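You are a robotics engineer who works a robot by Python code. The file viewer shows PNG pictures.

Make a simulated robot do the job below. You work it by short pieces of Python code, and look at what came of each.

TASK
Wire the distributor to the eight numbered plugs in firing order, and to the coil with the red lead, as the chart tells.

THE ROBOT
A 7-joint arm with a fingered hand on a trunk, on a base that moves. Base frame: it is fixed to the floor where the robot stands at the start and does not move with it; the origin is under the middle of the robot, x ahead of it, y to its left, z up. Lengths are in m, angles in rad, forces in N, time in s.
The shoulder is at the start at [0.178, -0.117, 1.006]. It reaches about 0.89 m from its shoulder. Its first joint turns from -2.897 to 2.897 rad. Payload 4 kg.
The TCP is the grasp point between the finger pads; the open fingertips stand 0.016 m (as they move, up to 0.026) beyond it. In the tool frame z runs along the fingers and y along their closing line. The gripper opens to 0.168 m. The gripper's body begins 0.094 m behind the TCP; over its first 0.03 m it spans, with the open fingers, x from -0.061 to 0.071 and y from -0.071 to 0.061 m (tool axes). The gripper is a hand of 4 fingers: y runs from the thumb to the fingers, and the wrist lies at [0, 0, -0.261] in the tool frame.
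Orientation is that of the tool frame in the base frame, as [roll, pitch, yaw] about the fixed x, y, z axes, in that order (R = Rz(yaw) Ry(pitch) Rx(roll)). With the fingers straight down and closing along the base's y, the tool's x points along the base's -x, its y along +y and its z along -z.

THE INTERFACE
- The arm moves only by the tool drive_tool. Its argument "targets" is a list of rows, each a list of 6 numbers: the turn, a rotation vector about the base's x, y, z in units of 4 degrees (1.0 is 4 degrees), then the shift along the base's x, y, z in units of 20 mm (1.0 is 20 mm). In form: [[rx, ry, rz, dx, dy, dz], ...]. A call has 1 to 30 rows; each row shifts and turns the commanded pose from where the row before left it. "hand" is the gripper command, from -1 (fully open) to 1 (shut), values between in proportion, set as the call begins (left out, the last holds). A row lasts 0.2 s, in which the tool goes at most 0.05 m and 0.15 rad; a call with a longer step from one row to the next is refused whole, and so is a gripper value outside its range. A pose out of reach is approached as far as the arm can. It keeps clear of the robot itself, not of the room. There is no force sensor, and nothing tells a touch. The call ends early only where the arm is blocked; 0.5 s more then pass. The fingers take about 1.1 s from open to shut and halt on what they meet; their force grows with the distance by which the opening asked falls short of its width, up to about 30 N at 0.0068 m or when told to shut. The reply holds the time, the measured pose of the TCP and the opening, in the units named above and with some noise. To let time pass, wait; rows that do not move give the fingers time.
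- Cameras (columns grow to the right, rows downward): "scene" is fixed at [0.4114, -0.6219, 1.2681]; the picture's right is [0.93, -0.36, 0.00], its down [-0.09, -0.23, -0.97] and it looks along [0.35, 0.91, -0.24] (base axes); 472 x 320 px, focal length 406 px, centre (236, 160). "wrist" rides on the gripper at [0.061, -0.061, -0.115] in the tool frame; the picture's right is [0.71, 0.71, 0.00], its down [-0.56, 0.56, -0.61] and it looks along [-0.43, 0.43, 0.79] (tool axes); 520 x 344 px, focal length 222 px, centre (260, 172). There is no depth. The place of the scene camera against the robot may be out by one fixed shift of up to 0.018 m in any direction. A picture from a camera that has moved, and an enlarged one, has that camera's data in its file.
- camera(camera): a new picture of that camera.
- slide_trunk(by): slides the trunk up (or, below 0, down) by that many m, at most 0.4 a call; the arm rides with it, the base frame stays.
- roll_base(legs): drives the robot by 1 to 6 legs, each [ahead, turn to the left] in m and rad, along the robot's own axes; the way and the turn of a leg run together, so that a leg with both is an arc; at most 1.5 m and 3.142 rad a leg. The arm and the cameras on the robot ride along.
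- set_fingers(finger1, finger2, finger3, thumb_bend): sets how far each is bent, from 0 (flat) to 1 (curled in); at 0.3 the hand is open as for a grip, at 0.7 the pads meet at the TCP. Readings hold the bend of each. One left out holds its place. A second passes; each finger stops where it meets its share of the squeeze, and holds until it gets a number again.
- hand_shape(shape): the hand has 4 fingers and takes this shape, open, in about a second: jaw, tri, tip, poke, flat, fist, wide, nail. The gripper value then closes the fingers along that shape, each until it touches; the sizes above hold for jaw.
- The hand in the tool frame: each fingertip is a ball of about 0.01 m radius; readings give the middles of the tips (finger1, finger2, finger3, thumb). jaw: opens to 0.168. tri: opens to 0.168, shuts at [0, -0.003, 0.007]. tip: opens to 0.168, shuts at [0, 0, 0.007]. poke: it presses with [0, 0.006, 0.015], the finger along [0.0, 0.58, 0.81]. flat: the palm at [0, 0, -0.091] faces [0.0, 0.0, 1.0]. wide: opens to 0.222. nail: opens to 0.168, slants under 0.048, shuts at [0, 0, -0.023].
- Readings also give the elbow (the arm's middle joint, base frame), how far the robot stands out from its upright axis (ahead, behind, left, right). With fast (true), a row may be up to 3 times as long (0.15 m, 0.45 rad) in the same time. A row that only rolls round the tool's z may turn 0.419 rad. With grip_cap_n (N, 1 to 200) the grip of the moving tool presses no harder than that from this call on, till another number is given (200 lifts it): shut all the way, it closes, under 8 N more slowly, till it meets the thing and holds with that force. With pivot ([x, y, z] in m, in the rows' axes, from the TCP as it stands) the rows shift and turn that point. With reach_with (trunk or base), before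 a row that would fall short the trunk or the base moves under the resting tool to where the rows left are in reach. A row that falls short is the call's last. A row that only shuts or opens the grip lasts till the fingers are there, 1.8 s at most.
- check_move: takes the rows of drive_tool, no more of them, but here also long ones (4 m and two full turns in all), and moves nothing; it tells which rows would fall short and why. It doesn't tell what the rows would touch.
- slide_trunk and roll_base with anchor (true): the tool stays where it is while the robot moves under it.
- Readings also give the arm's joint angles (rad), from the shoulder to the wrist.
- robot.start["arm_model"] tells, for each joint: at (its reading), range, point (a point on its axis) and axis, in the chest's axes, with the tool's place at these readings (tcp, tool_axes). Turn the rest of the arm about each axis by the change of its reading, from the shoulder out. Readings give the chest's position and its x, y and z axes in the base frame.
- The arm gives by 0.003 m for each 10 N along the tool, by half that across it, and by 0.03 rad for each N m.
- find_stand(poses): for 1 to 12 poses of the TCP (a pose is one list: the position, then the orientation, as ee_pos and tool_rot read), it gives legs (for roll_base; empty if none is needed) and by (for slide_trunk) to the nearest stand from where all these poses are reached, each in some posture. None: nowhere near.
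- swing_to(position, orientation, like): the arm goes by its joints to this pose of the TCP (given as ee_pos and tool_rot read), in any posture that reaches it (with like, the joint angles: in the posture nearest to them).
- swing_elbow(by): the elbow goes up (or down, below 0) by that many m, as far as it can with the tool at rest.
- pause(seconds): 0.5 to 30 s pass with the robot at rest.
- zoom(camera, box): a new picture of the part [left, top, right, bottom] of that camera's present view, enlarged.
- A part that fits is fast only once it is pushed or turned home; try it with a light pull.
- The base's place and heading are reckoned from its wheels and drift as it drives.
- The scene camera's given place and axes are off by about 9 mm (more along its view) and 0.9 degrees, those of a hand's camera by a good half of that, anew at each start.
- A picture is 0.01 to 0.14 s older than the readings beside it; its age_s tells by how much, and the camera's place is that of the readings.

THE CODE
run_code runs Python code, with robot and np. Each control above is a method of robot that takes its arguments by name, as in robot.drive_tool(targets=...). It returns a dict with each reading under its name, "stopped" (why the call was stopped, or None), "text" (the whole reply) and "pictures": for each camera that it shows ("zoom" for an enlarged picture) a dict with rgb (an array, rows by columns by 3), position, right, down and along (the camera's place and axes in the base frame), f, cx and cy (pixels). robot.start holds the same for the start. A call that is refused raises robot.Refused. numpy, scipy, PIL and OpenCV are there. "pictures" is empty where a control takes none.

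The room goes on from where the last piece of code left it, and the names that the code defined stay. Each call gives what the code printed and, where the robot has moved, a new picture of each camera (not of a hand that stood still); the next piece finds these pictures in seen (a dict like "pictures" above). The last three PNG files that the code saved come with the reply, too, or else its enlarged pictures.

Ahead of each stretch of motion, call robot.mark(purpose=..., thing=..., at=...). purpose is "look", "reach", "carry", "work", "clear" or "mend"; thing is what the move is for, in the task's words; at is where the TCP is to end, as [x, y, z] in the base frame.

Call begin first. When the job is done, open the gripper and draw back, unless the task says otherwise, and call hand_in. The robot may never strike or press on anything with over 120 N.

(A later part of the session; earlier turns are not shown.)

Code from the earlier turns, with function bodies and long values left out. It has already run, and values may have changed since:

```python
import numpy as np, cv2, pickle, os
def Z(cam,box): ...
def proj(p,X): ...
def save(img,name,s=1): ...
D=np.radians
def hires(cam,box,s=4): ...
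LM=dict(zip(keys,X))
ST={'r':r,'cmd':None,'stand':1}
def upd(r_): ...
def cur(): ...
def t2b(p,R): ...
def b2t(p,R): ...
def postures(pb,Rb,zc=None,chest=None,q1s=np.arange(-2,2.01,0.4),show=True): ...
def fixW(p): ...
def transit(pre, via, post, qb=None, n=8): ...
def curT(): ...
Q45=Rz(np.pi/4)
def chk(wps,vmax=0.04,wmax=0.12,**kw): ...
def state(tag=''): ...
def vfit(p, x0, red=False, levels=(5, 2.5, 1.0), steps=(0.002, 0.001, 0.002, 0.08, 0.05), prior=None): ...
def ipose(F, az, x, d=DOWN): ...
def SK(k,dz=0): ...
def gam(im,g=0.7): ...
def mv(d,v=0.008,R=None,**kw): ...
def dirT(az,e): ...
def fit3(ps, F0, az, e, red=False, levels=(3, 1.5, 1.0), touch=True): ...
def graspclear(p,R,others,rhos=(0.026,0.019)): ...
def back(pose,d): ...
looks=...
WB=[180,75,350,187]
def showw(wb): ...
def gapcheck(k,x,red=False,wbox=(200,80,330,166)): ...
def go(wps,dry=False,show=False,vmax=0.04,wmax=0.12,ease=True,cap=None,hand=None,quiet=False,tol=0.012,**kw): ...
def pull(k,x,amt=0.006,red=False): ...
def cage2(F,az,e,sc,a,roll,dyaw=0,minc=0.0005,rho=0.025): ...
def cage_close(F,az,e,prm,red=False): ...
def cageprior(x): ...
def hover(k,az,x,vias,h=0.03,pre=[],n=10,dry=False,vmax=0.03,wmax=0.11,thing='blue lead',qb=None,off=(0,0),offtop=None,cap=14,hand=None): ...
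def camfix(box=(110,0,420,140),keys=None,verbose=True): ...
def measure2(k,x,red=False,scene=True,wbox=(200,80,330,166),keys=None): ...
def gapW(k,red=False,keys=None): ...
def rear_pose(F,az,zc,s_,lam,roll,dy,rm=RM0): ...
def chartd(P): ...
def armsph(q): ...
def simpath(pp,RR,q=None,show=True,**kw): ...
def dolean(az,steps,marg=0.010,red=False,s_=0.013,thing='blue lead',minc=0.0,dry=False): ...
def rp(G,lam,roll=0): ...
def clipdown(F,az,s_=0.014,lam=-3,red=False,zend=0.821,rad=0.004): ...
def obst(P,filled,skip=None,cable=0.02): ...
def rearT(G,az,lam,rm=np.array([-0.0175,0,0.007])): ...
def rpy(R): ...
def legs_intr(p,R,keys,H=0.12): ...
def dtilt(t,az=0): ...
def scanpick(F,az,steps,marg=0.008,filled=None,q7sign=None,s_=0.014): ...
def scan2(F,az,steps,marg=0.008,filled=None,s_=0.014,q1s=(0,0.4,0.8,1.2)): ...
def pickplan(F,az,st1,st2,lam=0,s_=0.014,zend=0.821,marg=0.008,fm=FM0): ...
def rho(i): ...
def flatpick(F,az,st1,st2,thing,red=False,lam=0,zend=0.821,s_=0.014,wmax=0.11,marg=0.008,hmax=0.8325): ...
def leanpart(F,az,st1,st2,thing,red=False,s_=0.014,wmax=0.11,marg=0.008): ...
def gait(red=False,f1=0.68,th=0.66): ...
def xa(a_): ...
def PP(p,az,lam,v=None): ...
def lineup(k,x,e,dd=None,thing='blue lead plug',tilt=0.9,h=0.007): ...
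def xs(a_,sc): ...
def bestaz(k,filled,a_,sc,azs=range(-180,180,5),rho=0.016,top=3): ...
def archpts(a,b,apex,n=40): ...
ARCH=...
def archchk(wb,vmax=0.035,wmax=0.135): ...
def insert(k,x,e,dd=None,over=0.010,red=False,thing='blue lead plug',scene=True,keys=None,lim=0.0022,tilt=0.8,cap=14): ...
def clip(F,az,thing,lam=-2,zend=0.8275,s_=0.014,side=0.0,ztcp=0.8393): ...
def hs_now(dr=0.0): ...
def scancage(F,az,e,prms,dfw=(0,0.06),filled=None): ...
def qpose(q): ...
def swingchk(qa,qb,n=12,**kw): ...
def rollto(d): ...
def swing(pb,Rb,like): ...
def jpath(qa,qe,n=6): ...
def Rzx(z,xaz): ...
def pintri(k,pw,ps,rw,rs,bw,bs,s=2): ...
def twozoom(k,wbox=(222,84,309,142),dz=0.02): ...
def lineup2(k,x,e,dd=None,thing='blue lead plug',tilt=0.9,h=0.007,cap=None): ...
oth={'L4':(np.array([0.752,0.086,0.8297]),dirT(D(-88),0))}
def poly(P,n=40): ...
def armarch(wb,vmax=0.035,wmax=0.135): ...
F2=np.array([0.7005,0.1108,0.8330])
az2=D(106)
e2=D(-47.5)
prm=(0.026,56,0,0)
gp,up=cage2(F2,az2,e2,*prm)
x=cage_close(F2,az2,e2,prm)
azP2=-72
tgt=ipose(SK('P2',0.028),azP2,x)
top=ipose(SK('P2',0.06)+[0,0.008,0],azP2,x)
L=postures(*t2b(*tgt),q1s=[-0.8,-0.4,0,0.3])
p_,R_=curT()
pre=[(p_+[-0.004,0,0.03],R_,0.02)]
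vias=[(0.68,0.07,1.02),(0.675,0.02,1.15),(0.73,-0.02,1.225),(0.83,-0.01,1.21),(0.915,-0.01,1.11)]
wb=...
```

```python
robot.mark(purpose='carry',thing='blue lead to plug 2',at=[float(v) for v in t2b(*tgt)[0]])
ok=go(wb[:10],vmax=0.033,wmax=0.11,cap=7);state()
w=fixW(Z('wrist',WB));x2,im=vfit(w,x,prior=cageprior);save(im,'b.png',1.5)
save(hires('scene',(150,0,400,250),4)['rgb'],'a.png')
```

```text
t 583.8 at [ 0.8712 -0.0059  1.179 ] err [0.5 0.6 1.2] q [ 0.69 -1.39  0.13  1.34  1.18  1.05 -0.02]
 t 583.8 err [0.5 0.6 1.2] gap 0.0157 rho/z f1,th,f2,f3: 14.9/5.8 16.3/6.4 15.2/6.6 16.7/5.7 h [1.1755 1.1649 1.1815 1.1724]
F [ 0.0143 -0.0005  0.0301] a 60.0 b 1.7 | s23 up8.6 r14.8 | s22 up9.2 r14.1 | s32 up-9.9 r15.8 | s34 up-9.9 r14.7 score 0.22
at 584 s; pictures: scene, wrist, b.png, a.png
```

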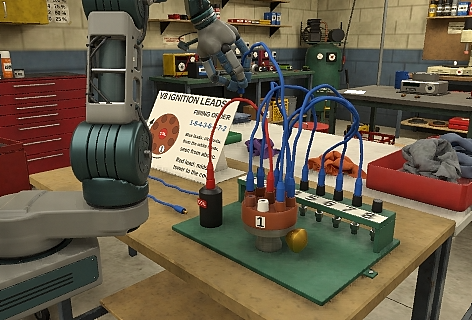

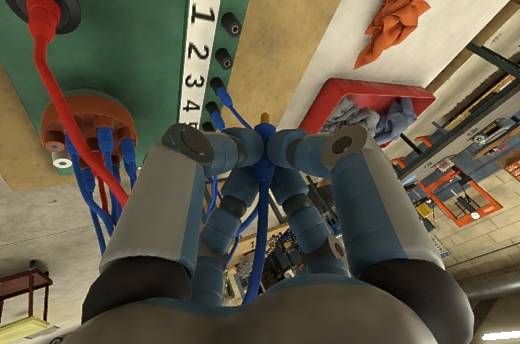

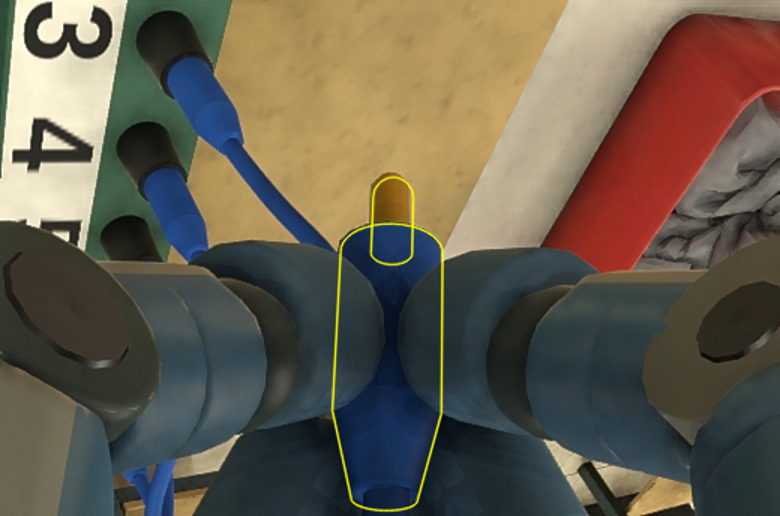

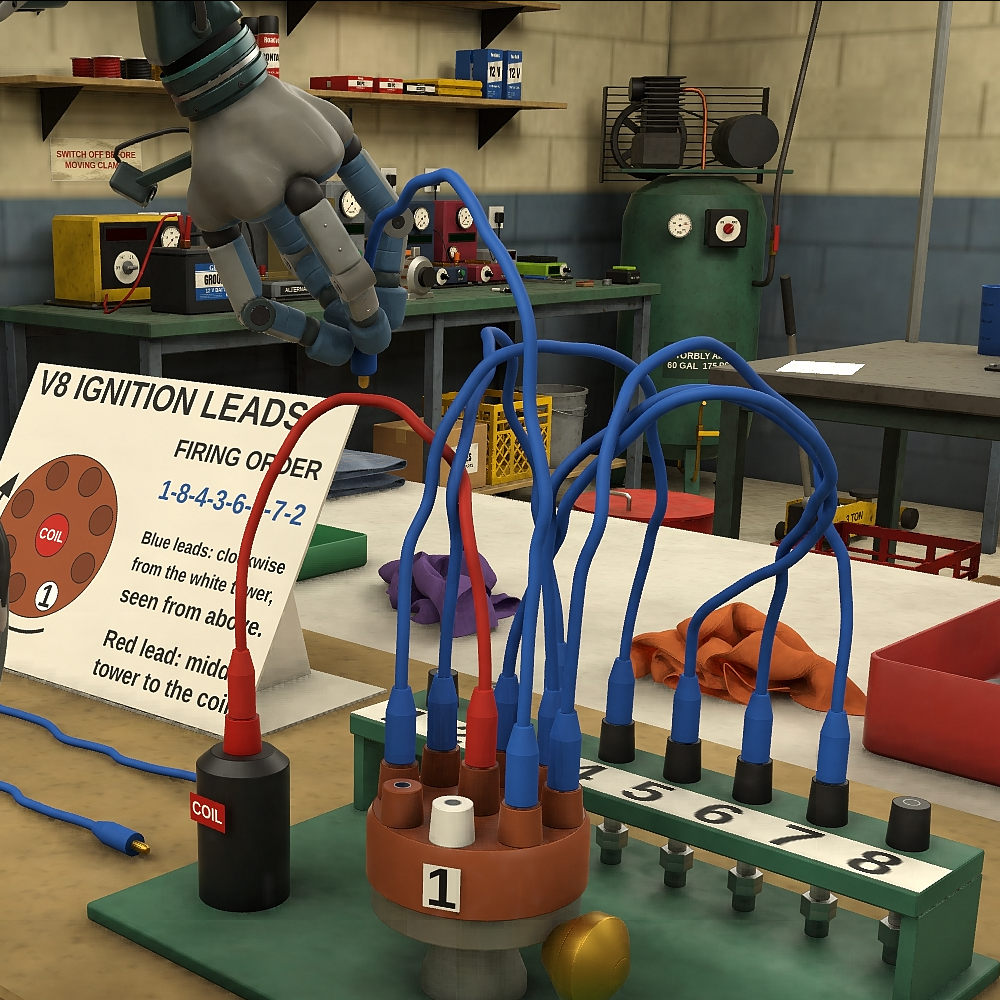

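```python
x=x2.copy();x[3]=D(61)
tgt=ipose(SK('P2',0.028),azP2,x);top=ipose(SK('P2',0.06)+[0,0.008,0],azP2,x)
wb2=wb[10:12]+[t2b(*top),t2b(*tgt)+(0.015,)]
if chk(wb2,vmax=0.03,wmax=0.11):
    ok=go(wb2,vmax=0.03,wmax=0.11,cap=7);state()
    w=fixW(Z('wrist',WB));x,im=vfit(w,x,prior=cageprior);save(im,'b.png',1.5)
    x,e,dd=measure2('P2',x,scene=False)
```

```text
n 10 ikerr 0.0002 worst (0.0189, 'plugP3', 'f3', 10) chart (0.168, 'cam', 10) table 0.147 q [ 0.35 -0.76  0.76  1.09  1.25  1.04 -0.29]
every row is in reach
t 586.4 at [ 0.9527 -0.0576  0.9935] err [-0.   2.1  0.6] q [ 0.24 -0.62  0.67  1.25  1.12  1.   -0.18]
 t 586.4 err [-0.   2.1  0.6] gap 0.0148 rho/z f1,th,f2,f3: 14.9/5.8 16.3/6.4 15.2/6.6 16.7/5.7 h [0.9831 0.9827 0.9927 0.9943]
F [ 0.015  -0.001   0.0291] a 59.3 b 1.3 | s22 up7.8 r14.6 | s22 up8.4 r13.3 | s32 up-10.6 r16.4 | s34 up-10.5 r15.0 score 0.19
rings ['P1', 'P2'] shift [-3.  -0.1  2.3] rot [-0.0008 -0.0004  0.0008] rms mm 0.03
F [ 0.0149 -0.0007  0.029 ] a 60.3 b 3.2 | s22 up7.5 r14.8 | s22 up8.0 r12.7 | s31 up-11.1 r17.4 | s34 up-11.1 r14.8 score 0.14
ball-socket [-1.8  2.2 19.2] d [ 0.025  0.013 -1.   ]
at 586 s; pictures: scene, wrist, b.png, a.png
```

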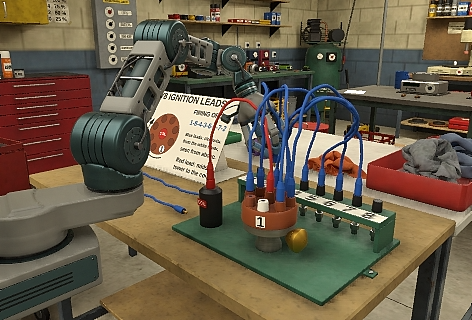

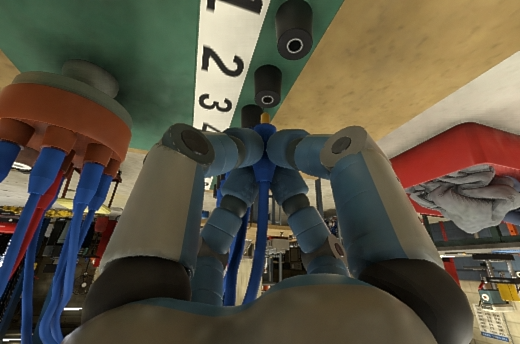

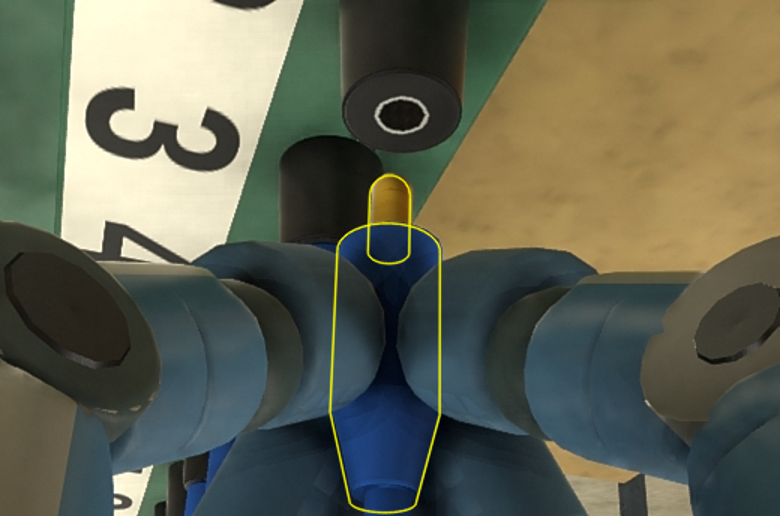

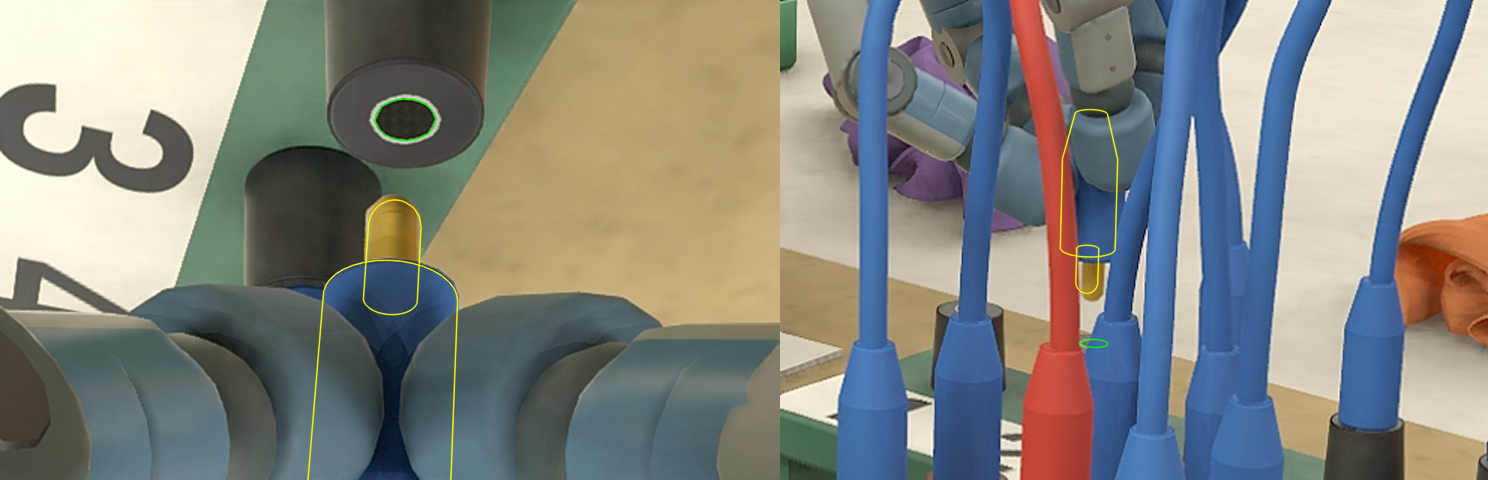

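```python
x,e,dd=measure2('P2',x,scene=True)
pw,ps=twozoom('P2',wbox=(222,84,309,142),dz=0.012);print(proj(ps,LM['P2'])*2,proj(ps,LM['P1'])*2)
```

```text
rings ['P1', 'P2'] shift [-3.  -0.1  2.3] rot [-0.0008 -0.0004  0.0007] rms mm 0.03
F [ 0.0139 -0.0006  0.0312] a 59.5 b 3.3 | s23 up9.7 r16.0 | s23 up10.3 r14.3 | s33 up-8.7 r15.9 | s35 up-8.6 r13.1 score 0.13
ball-socket [-1.2  0.6 17.8] d [ 0.021  0.028 -0.999]
[469.9575 364.1261] [304.2977 318.0202]
at 586 s; pictures: a.png, b.png
```

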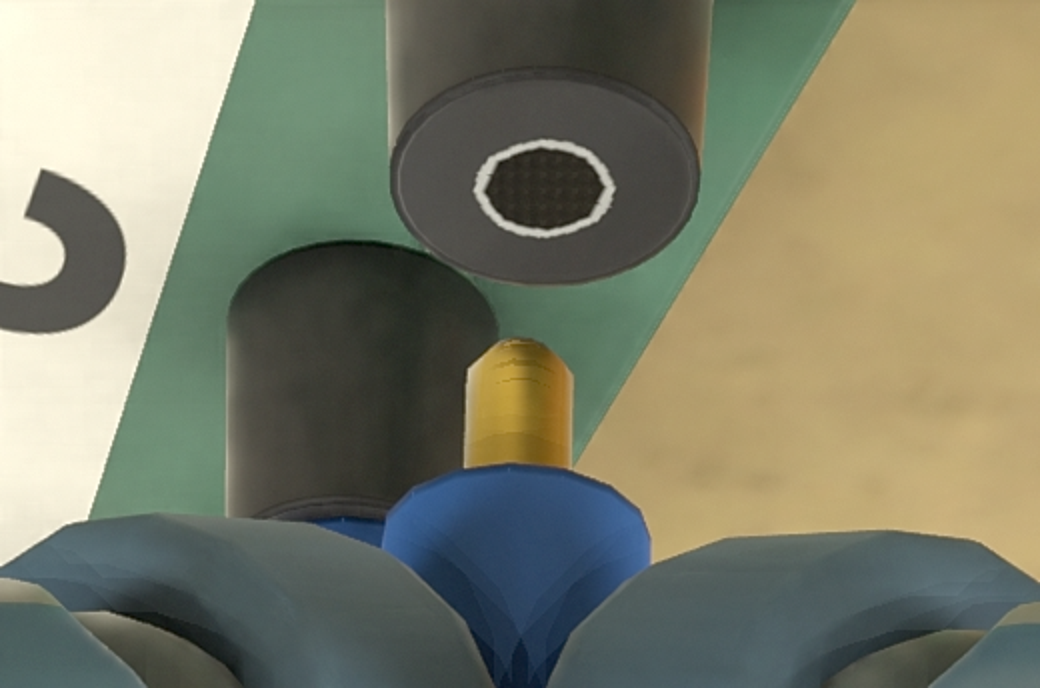

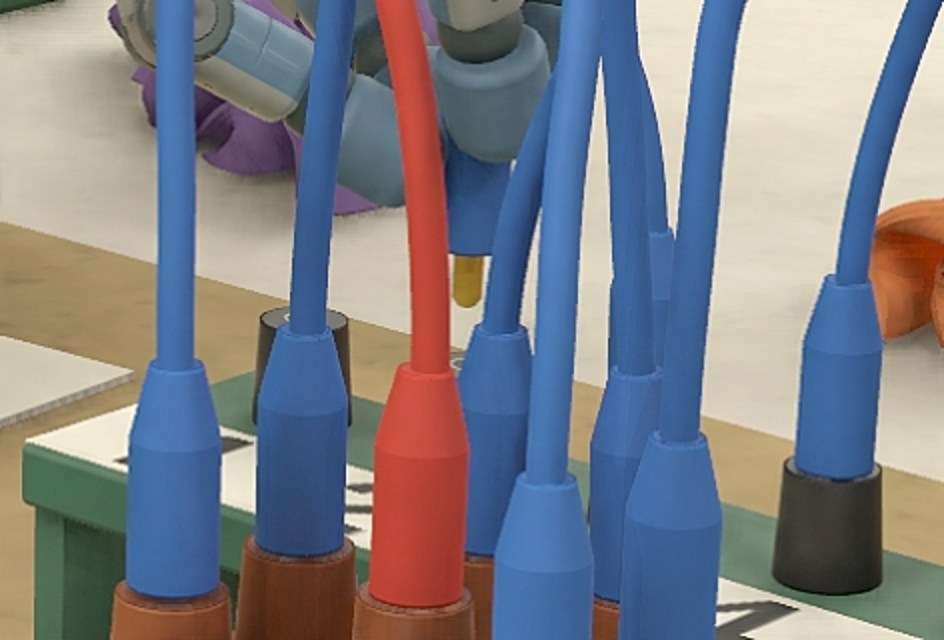

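```python
e3=pintri('P2',pw,ps,(544,188),(470,363.5),(520,391),(467,293))
e=(e+e3)/2
if np.hypot(e[0],e[1])<0.004:
    p_,R_=curT();robot.mark(purpose='work',thing='blue lead plug onto spark plug 2',at=[float(v) for v in t2b(p_-e-[0,0,0.0107],R_)[0]])
    dz=e[2]-0.007
    go([t2b(p_+[-0.85*e[0],-0.85*e[1],-0.45*dz],R_)+(0.008,),t2b(p_+[-e[0],-e[1],-dz],R_)+(0.008,)],cap=8)
    x,e,dd=measure2('P2',x,scene=True)
    pw,ps=twozoom('P2',wbox=(222,84,309,142),dz=0.012)
```

```text
ball-socket [-1.4  0.4 17. ] res [0. 0.]
t 587.4 at [ 0.9551 -0.0586  0.983 ] err [1.1 1.7 0.5] q [ 0.26 -0.64  0.68  1.26  1.08  0.99 -0.12]
rings ['P1', 'P2'] shift [-3.1 -0.1  2.1] rot [-0.0007 -0.0003  0.0006] rms mm 0.02
F [ 0.0118 -0.0005  0.0351] a 61.0 b 4.2 | s25 up12.8 r18.5 | s28 up13.7 r16.6 | s35 up-5.8 r15.1 | s38 up-5.8 r10.9 score 0.13
ball-socket [ 1.7 -3.2  4.5] d [ 0.048  0.01  -0.999]
at 587 s; pictures: scene, wrist, a.png, b.png
```

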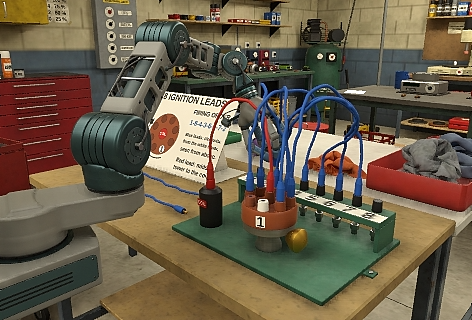

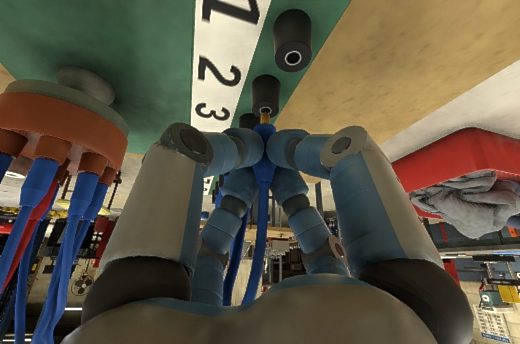

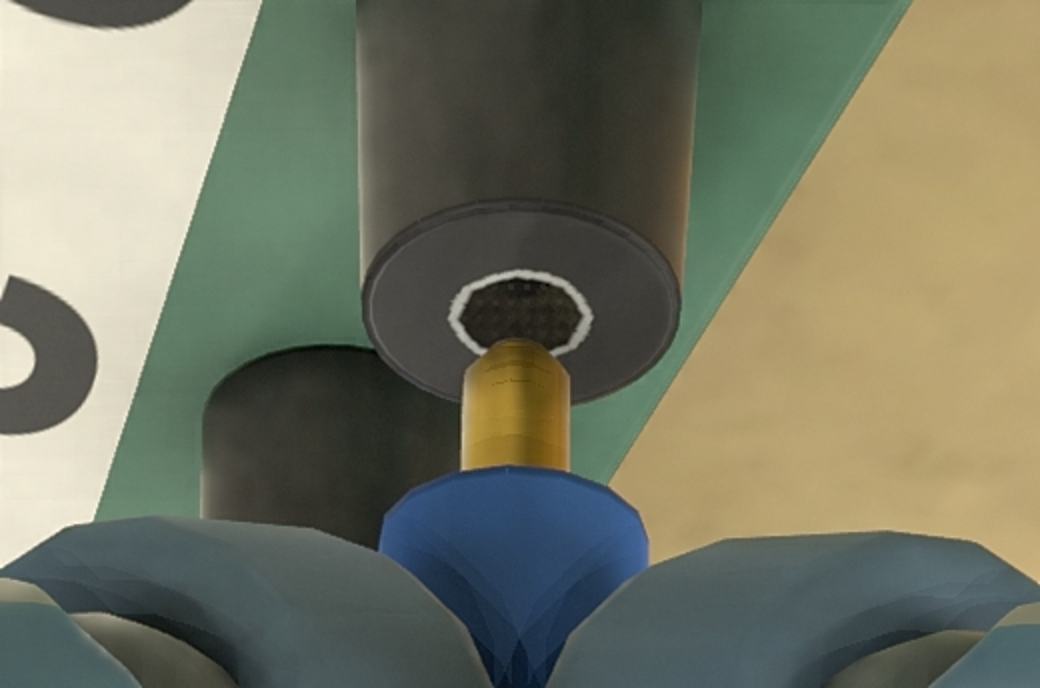

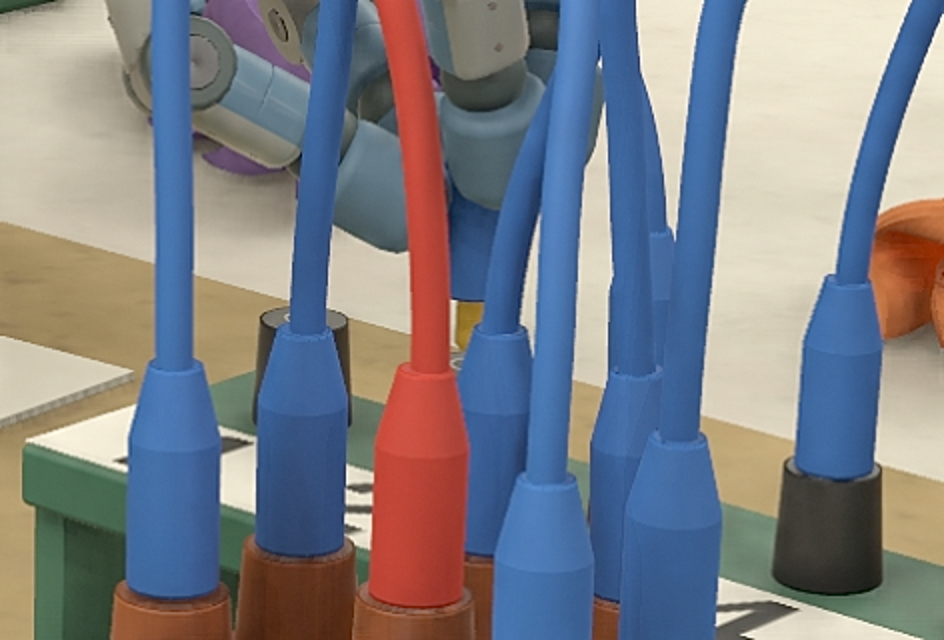

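```python
e=pintri('P2',pw,ps,(521,316),(470,363.5),(516,392),(470,337))
x=np.array([0.0139,-0.0006,0.0312,D(60),D(2)])
if np.hypot(e[0],e[1])<0.002:
    p_,R_=curT();h=e[2]+0.0107;s_=np.array([-0.8*e[0],-0.8*e[1],0])
    go([t2b(p_+s_+[0,0,-max(0.001,e[2]-0.005)],R_)+(0.004,),t2b(p_+s_+[0,0,-h-0.012],R_)+(0.006,)],tol=0.025,cap=13);state()
    save(gapcheck('P2',x),'c.png')
    pw,ps=twozoom('P2',wbox=(222,94,309,152),dz=0.012)
```

```text
ball-socket [-0.2  0.2  6.2] res [0.1 0.1]
t 588.9 at [ 0.9544 -0.0577  0.9636] err [ 0.2  2.6 10. ] q [ 0.31 -0.7   0.7   1.31  1.    0.95 -0.01]
 t 588.9 err [ 0.2  2.6 10. ] gap 0.0171 rho/z f1,th,f2,f3: 12.8/5.1 14.7/4.1 15.2/6.6 16.7/5.7 h [0.9545 0.9553 0.9629 0.9643]
face-socket if no slip [ 2.8 -0.2 -3.6]
at 589 s; pictures: scene, wrist, c.png, a.png, b.png
```

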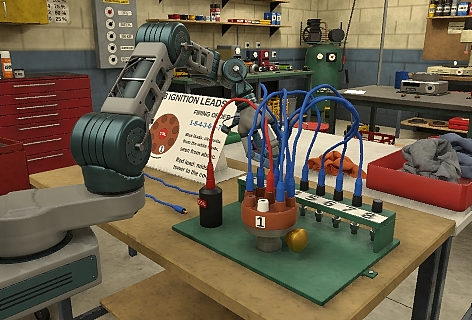

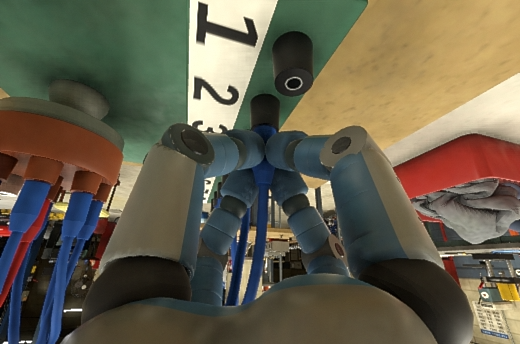

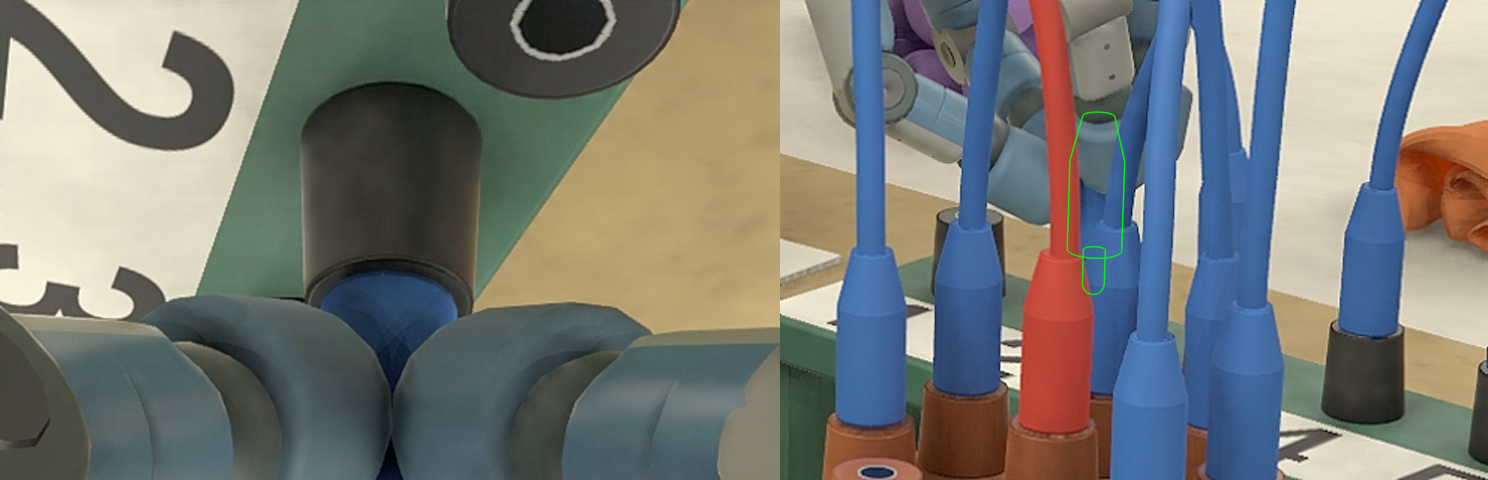

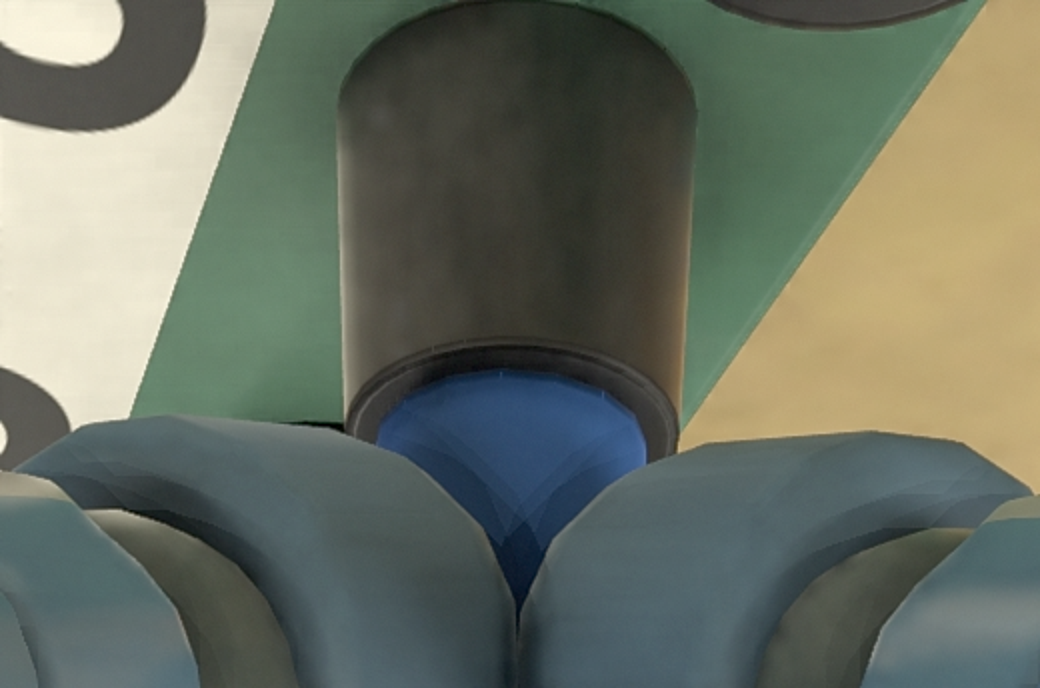

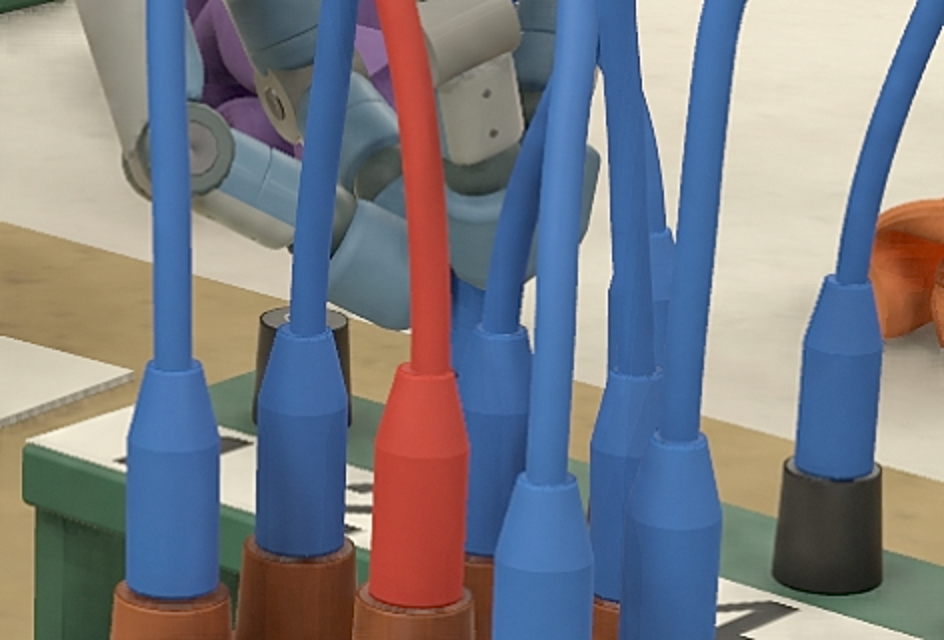

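```python
im=pull('P2',x,0.005)
pw,ps=twozoom('P2',wbox=(222,94,309,152),dz=0.012);save(gam(pw['rgb'])[130:270,110:410],'b.png',3)
```

```text
t 590.0 at [ 0.9532 -0.0596  0.965 ] err [-0.9  0.8 -3.6] q [ 0.3  -0.68  0.69  1.3   1.01  0.96 -0.04]
 t 590.0 err [-0.9  0.8 -3.6] gap 0.0167 rho/z f1,th,f2,f3: 13.6/4.9 14.7/4.1 15.2/6.6 16.7/5.7 h [0.9557 0.9569 0.9641 0.9658]
face-socket if no slip [ 3.6 -1.  -1.2]
at 590 s; pictures: scene, wrist, a.png, b.png
```

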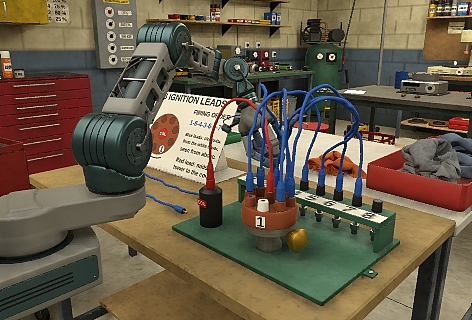

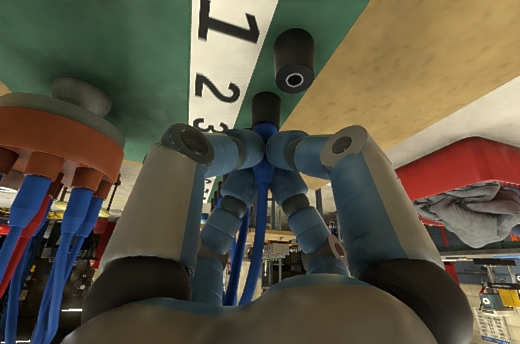

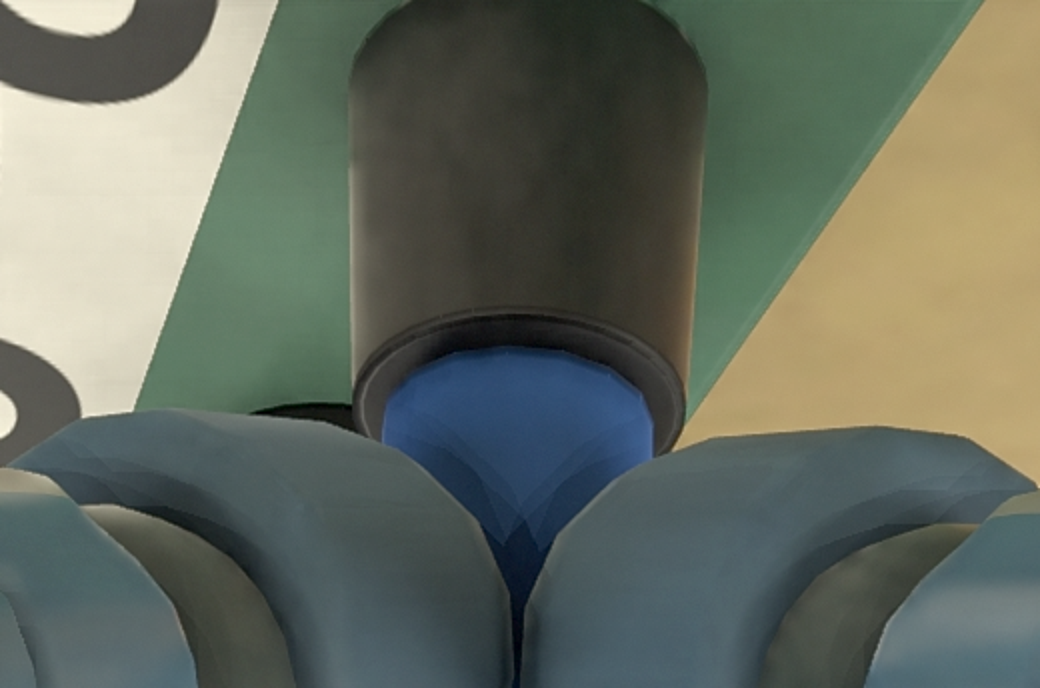

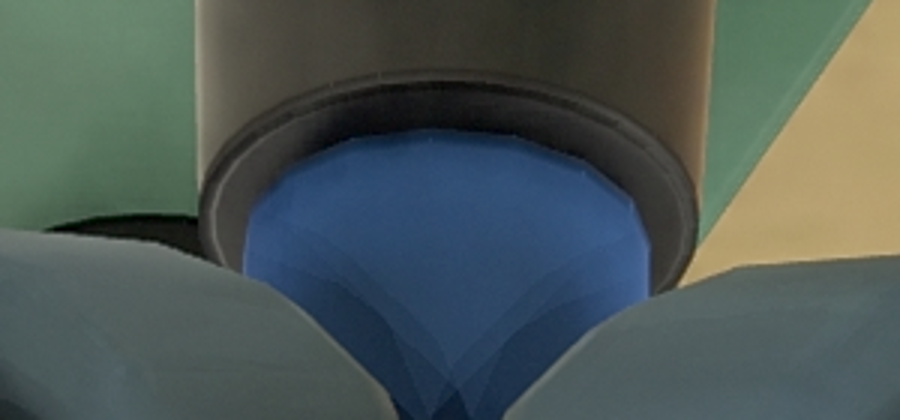

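```python
pw_a=pw
mv([0,0,-0.0045],v=0.008,tol=0.025);state()
pw,ps=twozoom('P2',wbox=(222,94,309,152),dz=0.012);save(gam(pw['rgb'])[130:270,110:410],'b.png',3)
```

```text
t 590.5 at [ 0.9533 -0.0598  0.9646] err [-0.9  0.6  0.5] q [ 0.3  -0.69  0.7   1.31  1.    0.96 -0.03]
 t 590.5 err [-0.9  0.6  0.5] gap 0.0167 rho/z f1,th,f2,f3: 13.6/4.9 14.7/4.1 15.2/6.6 16.7/5.7 h [0.9553 0.9564 0.9638 0.9654]
at 591 s; pictures: scene, wrist, a.png, b.png
```

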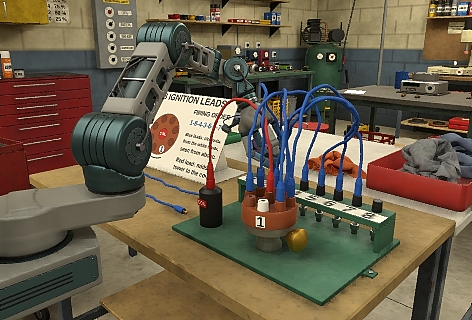

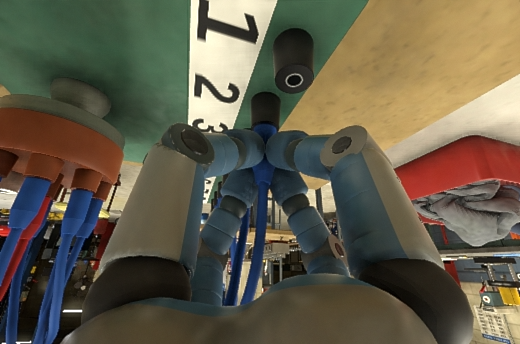

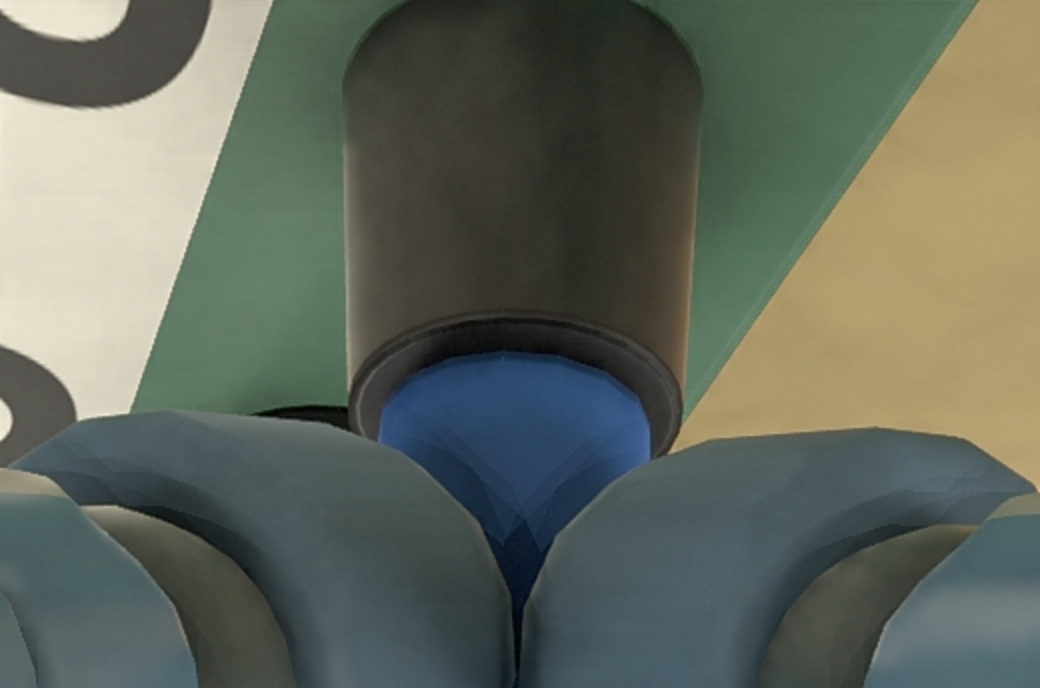

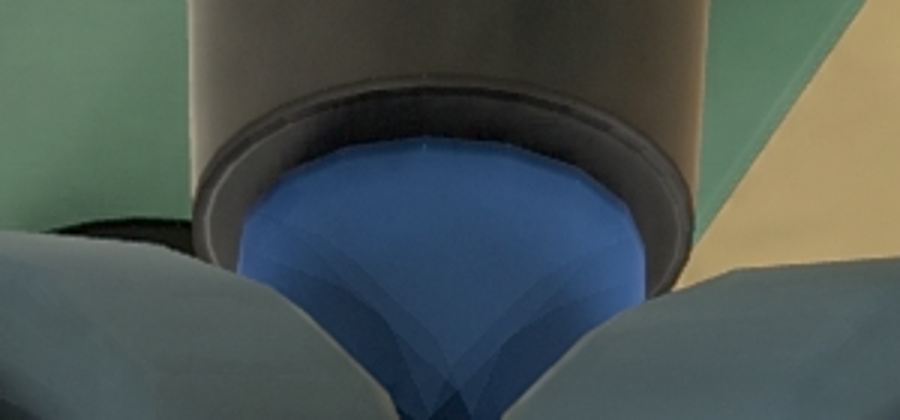

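```python
def rimprof(pw,c0=250,c1=266,r0=120,r1=210):
    a=pw['rgb'][r0:r1,c0:c1].astype(float).mean(1);b=a[:,2]-a[:,0];i=np.argmax(b>0.5*b.max());g=a.mean(1)
    print('boot edge row',r0+i,'grey',np.round(g[max(0,i-28):i+2]).astype(int))
rimprof(pw)
robot.mark(purpose='work',thing='press the plug home on spark plug 2',at=[float(v) for v in cur()[0]])
mv([0,0,-0.0165],v=0.008,tol=0.03,cap=14);state()
pw,ps=twozoom('P2',wbox=(222,94,309,152),dz=0.012);save(gam(pw['rgb'])[130:270,110:410],'b.png',3);rimprof(pw)
```

```text
boot edge row 178 grey [24 24 23 23 19 17 20 23 21  7  6  8 13 12 12 10  9  9  8  8  7  6  5  5  4  7 17 19 22 27]
t 591.5 at [ 0.9544 -0.0573  0.9629] err [ 0.3  3.1 15.3] q [ 0.31 -0.7   0.7   1.31  0.99  0.94  0.  ]
 t 591.5 err [ 0.3  3.1 15.3] gap 0.0182 rho/z f1,th,f2,f3: 13.3/4.9 13.3/3.7 15.2/6.6 16.9/5.0 h [0.9538 0.9549 0.9623 0.9645]
boot edge row 193 grey [22 22 22 21 21 21 20 17 16 18 21 15  5  4  7 10 10  9  9  9  7  7  6  5  6 10 12 14 18 23]
at 592 s; pictures: scene, wrist, a.png, b.png
```

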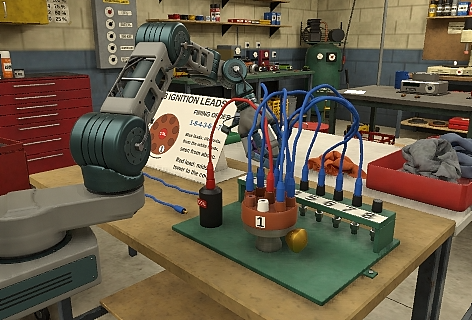

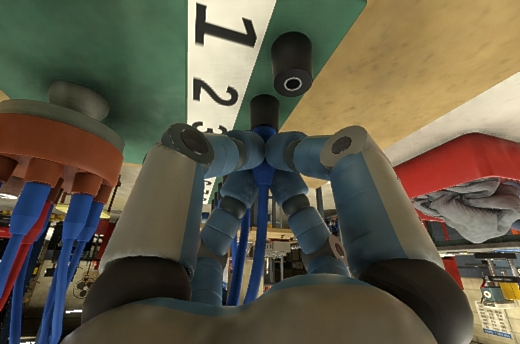

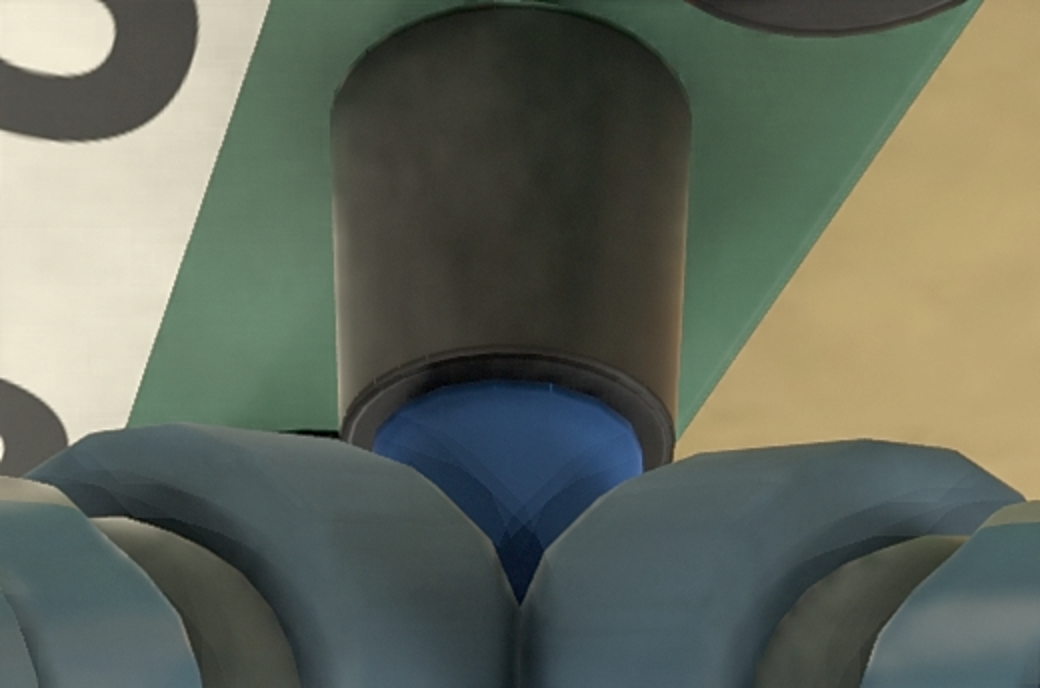

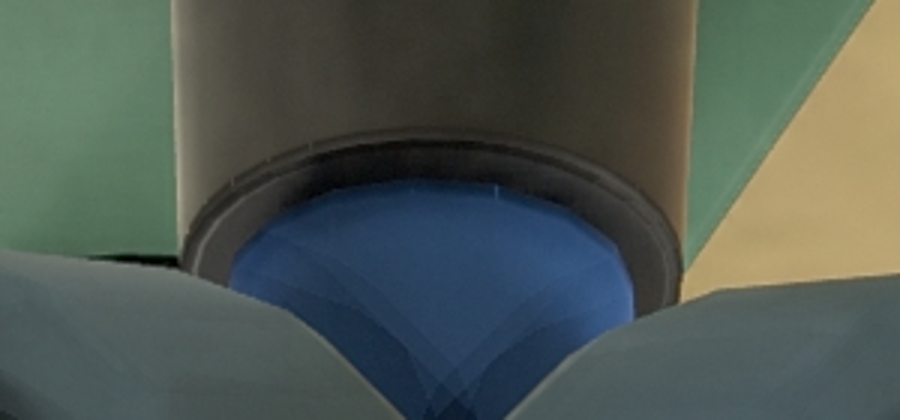

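```python
im=pull('P2',x,0.004)
pw,ps=twozoom('P2',wbox=(222,94,309,152),dz=0.012);save(gam(pw['rgb'])[130:270,110:410],'b.png',3);rimprof(pw)
```

```text
t 592.6 at [ 0.9542 -0.0598  0.965 ] err [ 0.1  0.5 -1.9] q [ 0.29 -0.67  0.7   1.3   1.01  0.97 -0.04]
 t 592.6 err [ 0.1  0.5 -1.9] gap 0.018 rho/z f1,th,f2,f3: 14.6/4.6 15.0/5.1 15.2/6.6 16.9/5.0 h [0.9556 0.9557 0.9641 0.9667]
face-socket if no slip [ 2.4 -1.4 -1.9]
boot edge row 179 grey [28 28 28 28 27 25 20 22 26 27 10  8  7 13 15 12 11 10  9  7  7  5  5  5  4  8 17 18 21 26]
at 593 s; pictures: scene, wrist, a.png, b.png
```

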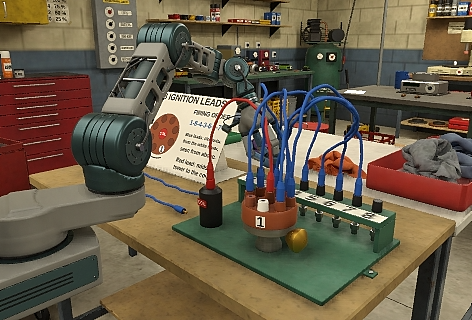

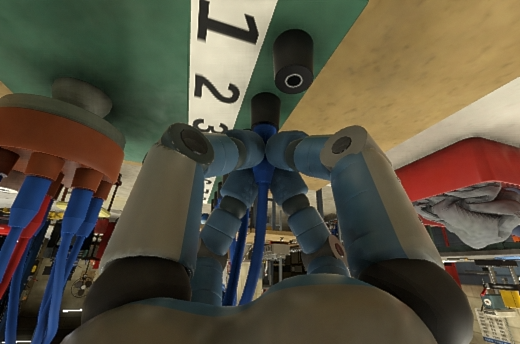

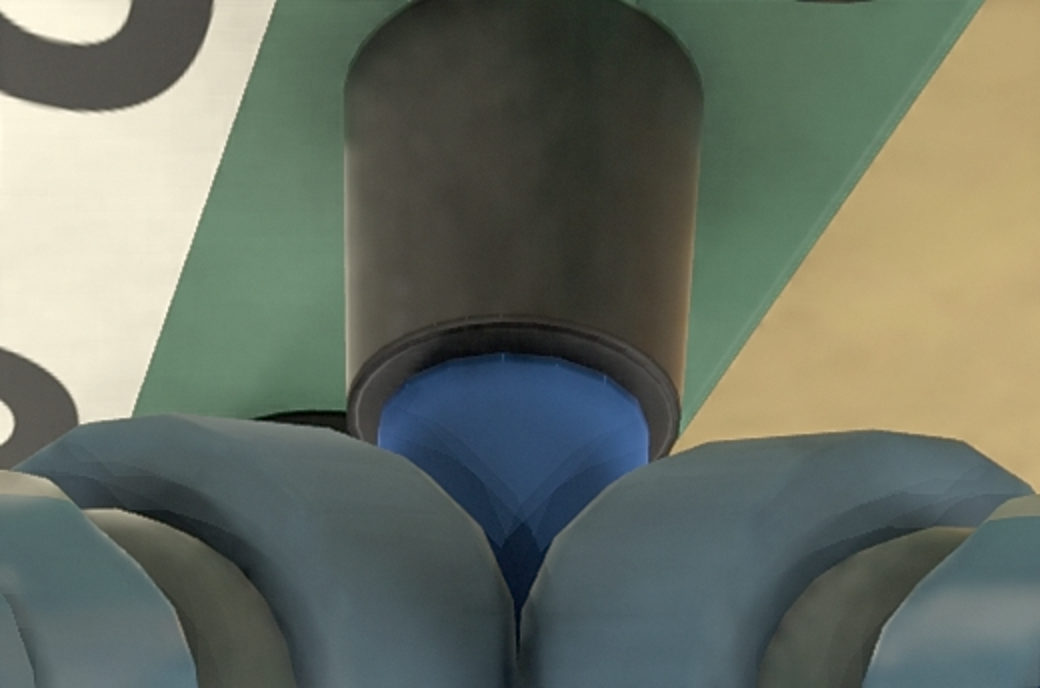

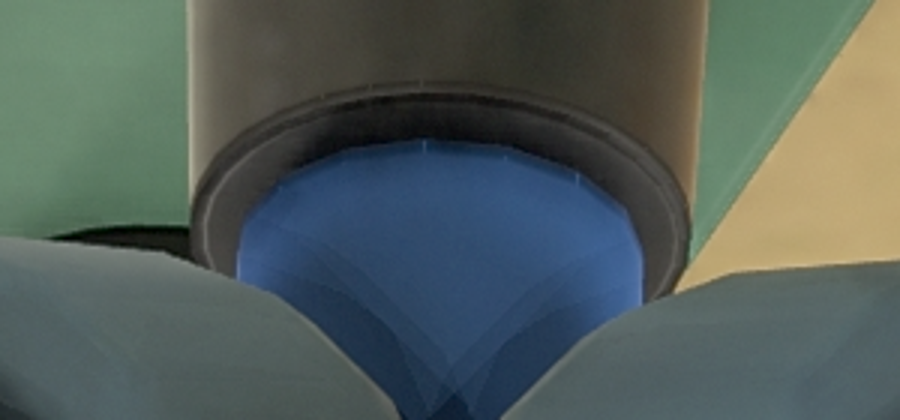

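```python
p_,R_=curT();Xd=(R_@Q45.T)[:,0];Xd=np.r_[Xd[:2],0];Xd/=np.linalg.norm(Xd);print(Xd)
pm=b2t(*cur())[0];end=pm+Xd*0.06+[0,0,0.05]
robot.mark(purpose='clear',thing='blue lead plug on spark plug 2',at=[float(v) for v in t2b(end,R_)[0]])
go([t2b(p_+[0,0,-0.003],R_)+(0.006,)],tol=0.02)
upd(robot.drive_tool(targets=[[0,0,0,0,0,0]],hand=0.6,grip_cap_n=14));state()
pw,ps=twozoom('P2',wbox=(222,94,309,152),dz=0.012);save(gam(pw['rgb'])[130:270,110:410],'b.png',3);rimprof(pw)
```

```text
[-0.3248  0.9458  0.    ]
t 592.9 at [ 0.9542 -0.0598  0.9648] err [0.1 0.5 0.9] q [ 0.29 -0.67  0.7   1.3   1.    0.96 -0.04]
 t 594.0 err [-0.4 -1.3  0.1] gap 0.0345 rho/z f1,th,f2,f3: 27.0/7.0 25.7/5.4 26.1/7.7 27.2/7.0 h [0.948  0.9511 0.9656 0.968 ]
boot edge row 174 grey [28 27 27 25 20 18 21 24 20 11 10 12 16 16 13 10 10  9  7  7  6  6  5  4  8 16 17 19 25 30]
at 594 s; pictures: scene, wrist, a.png, b.png
```

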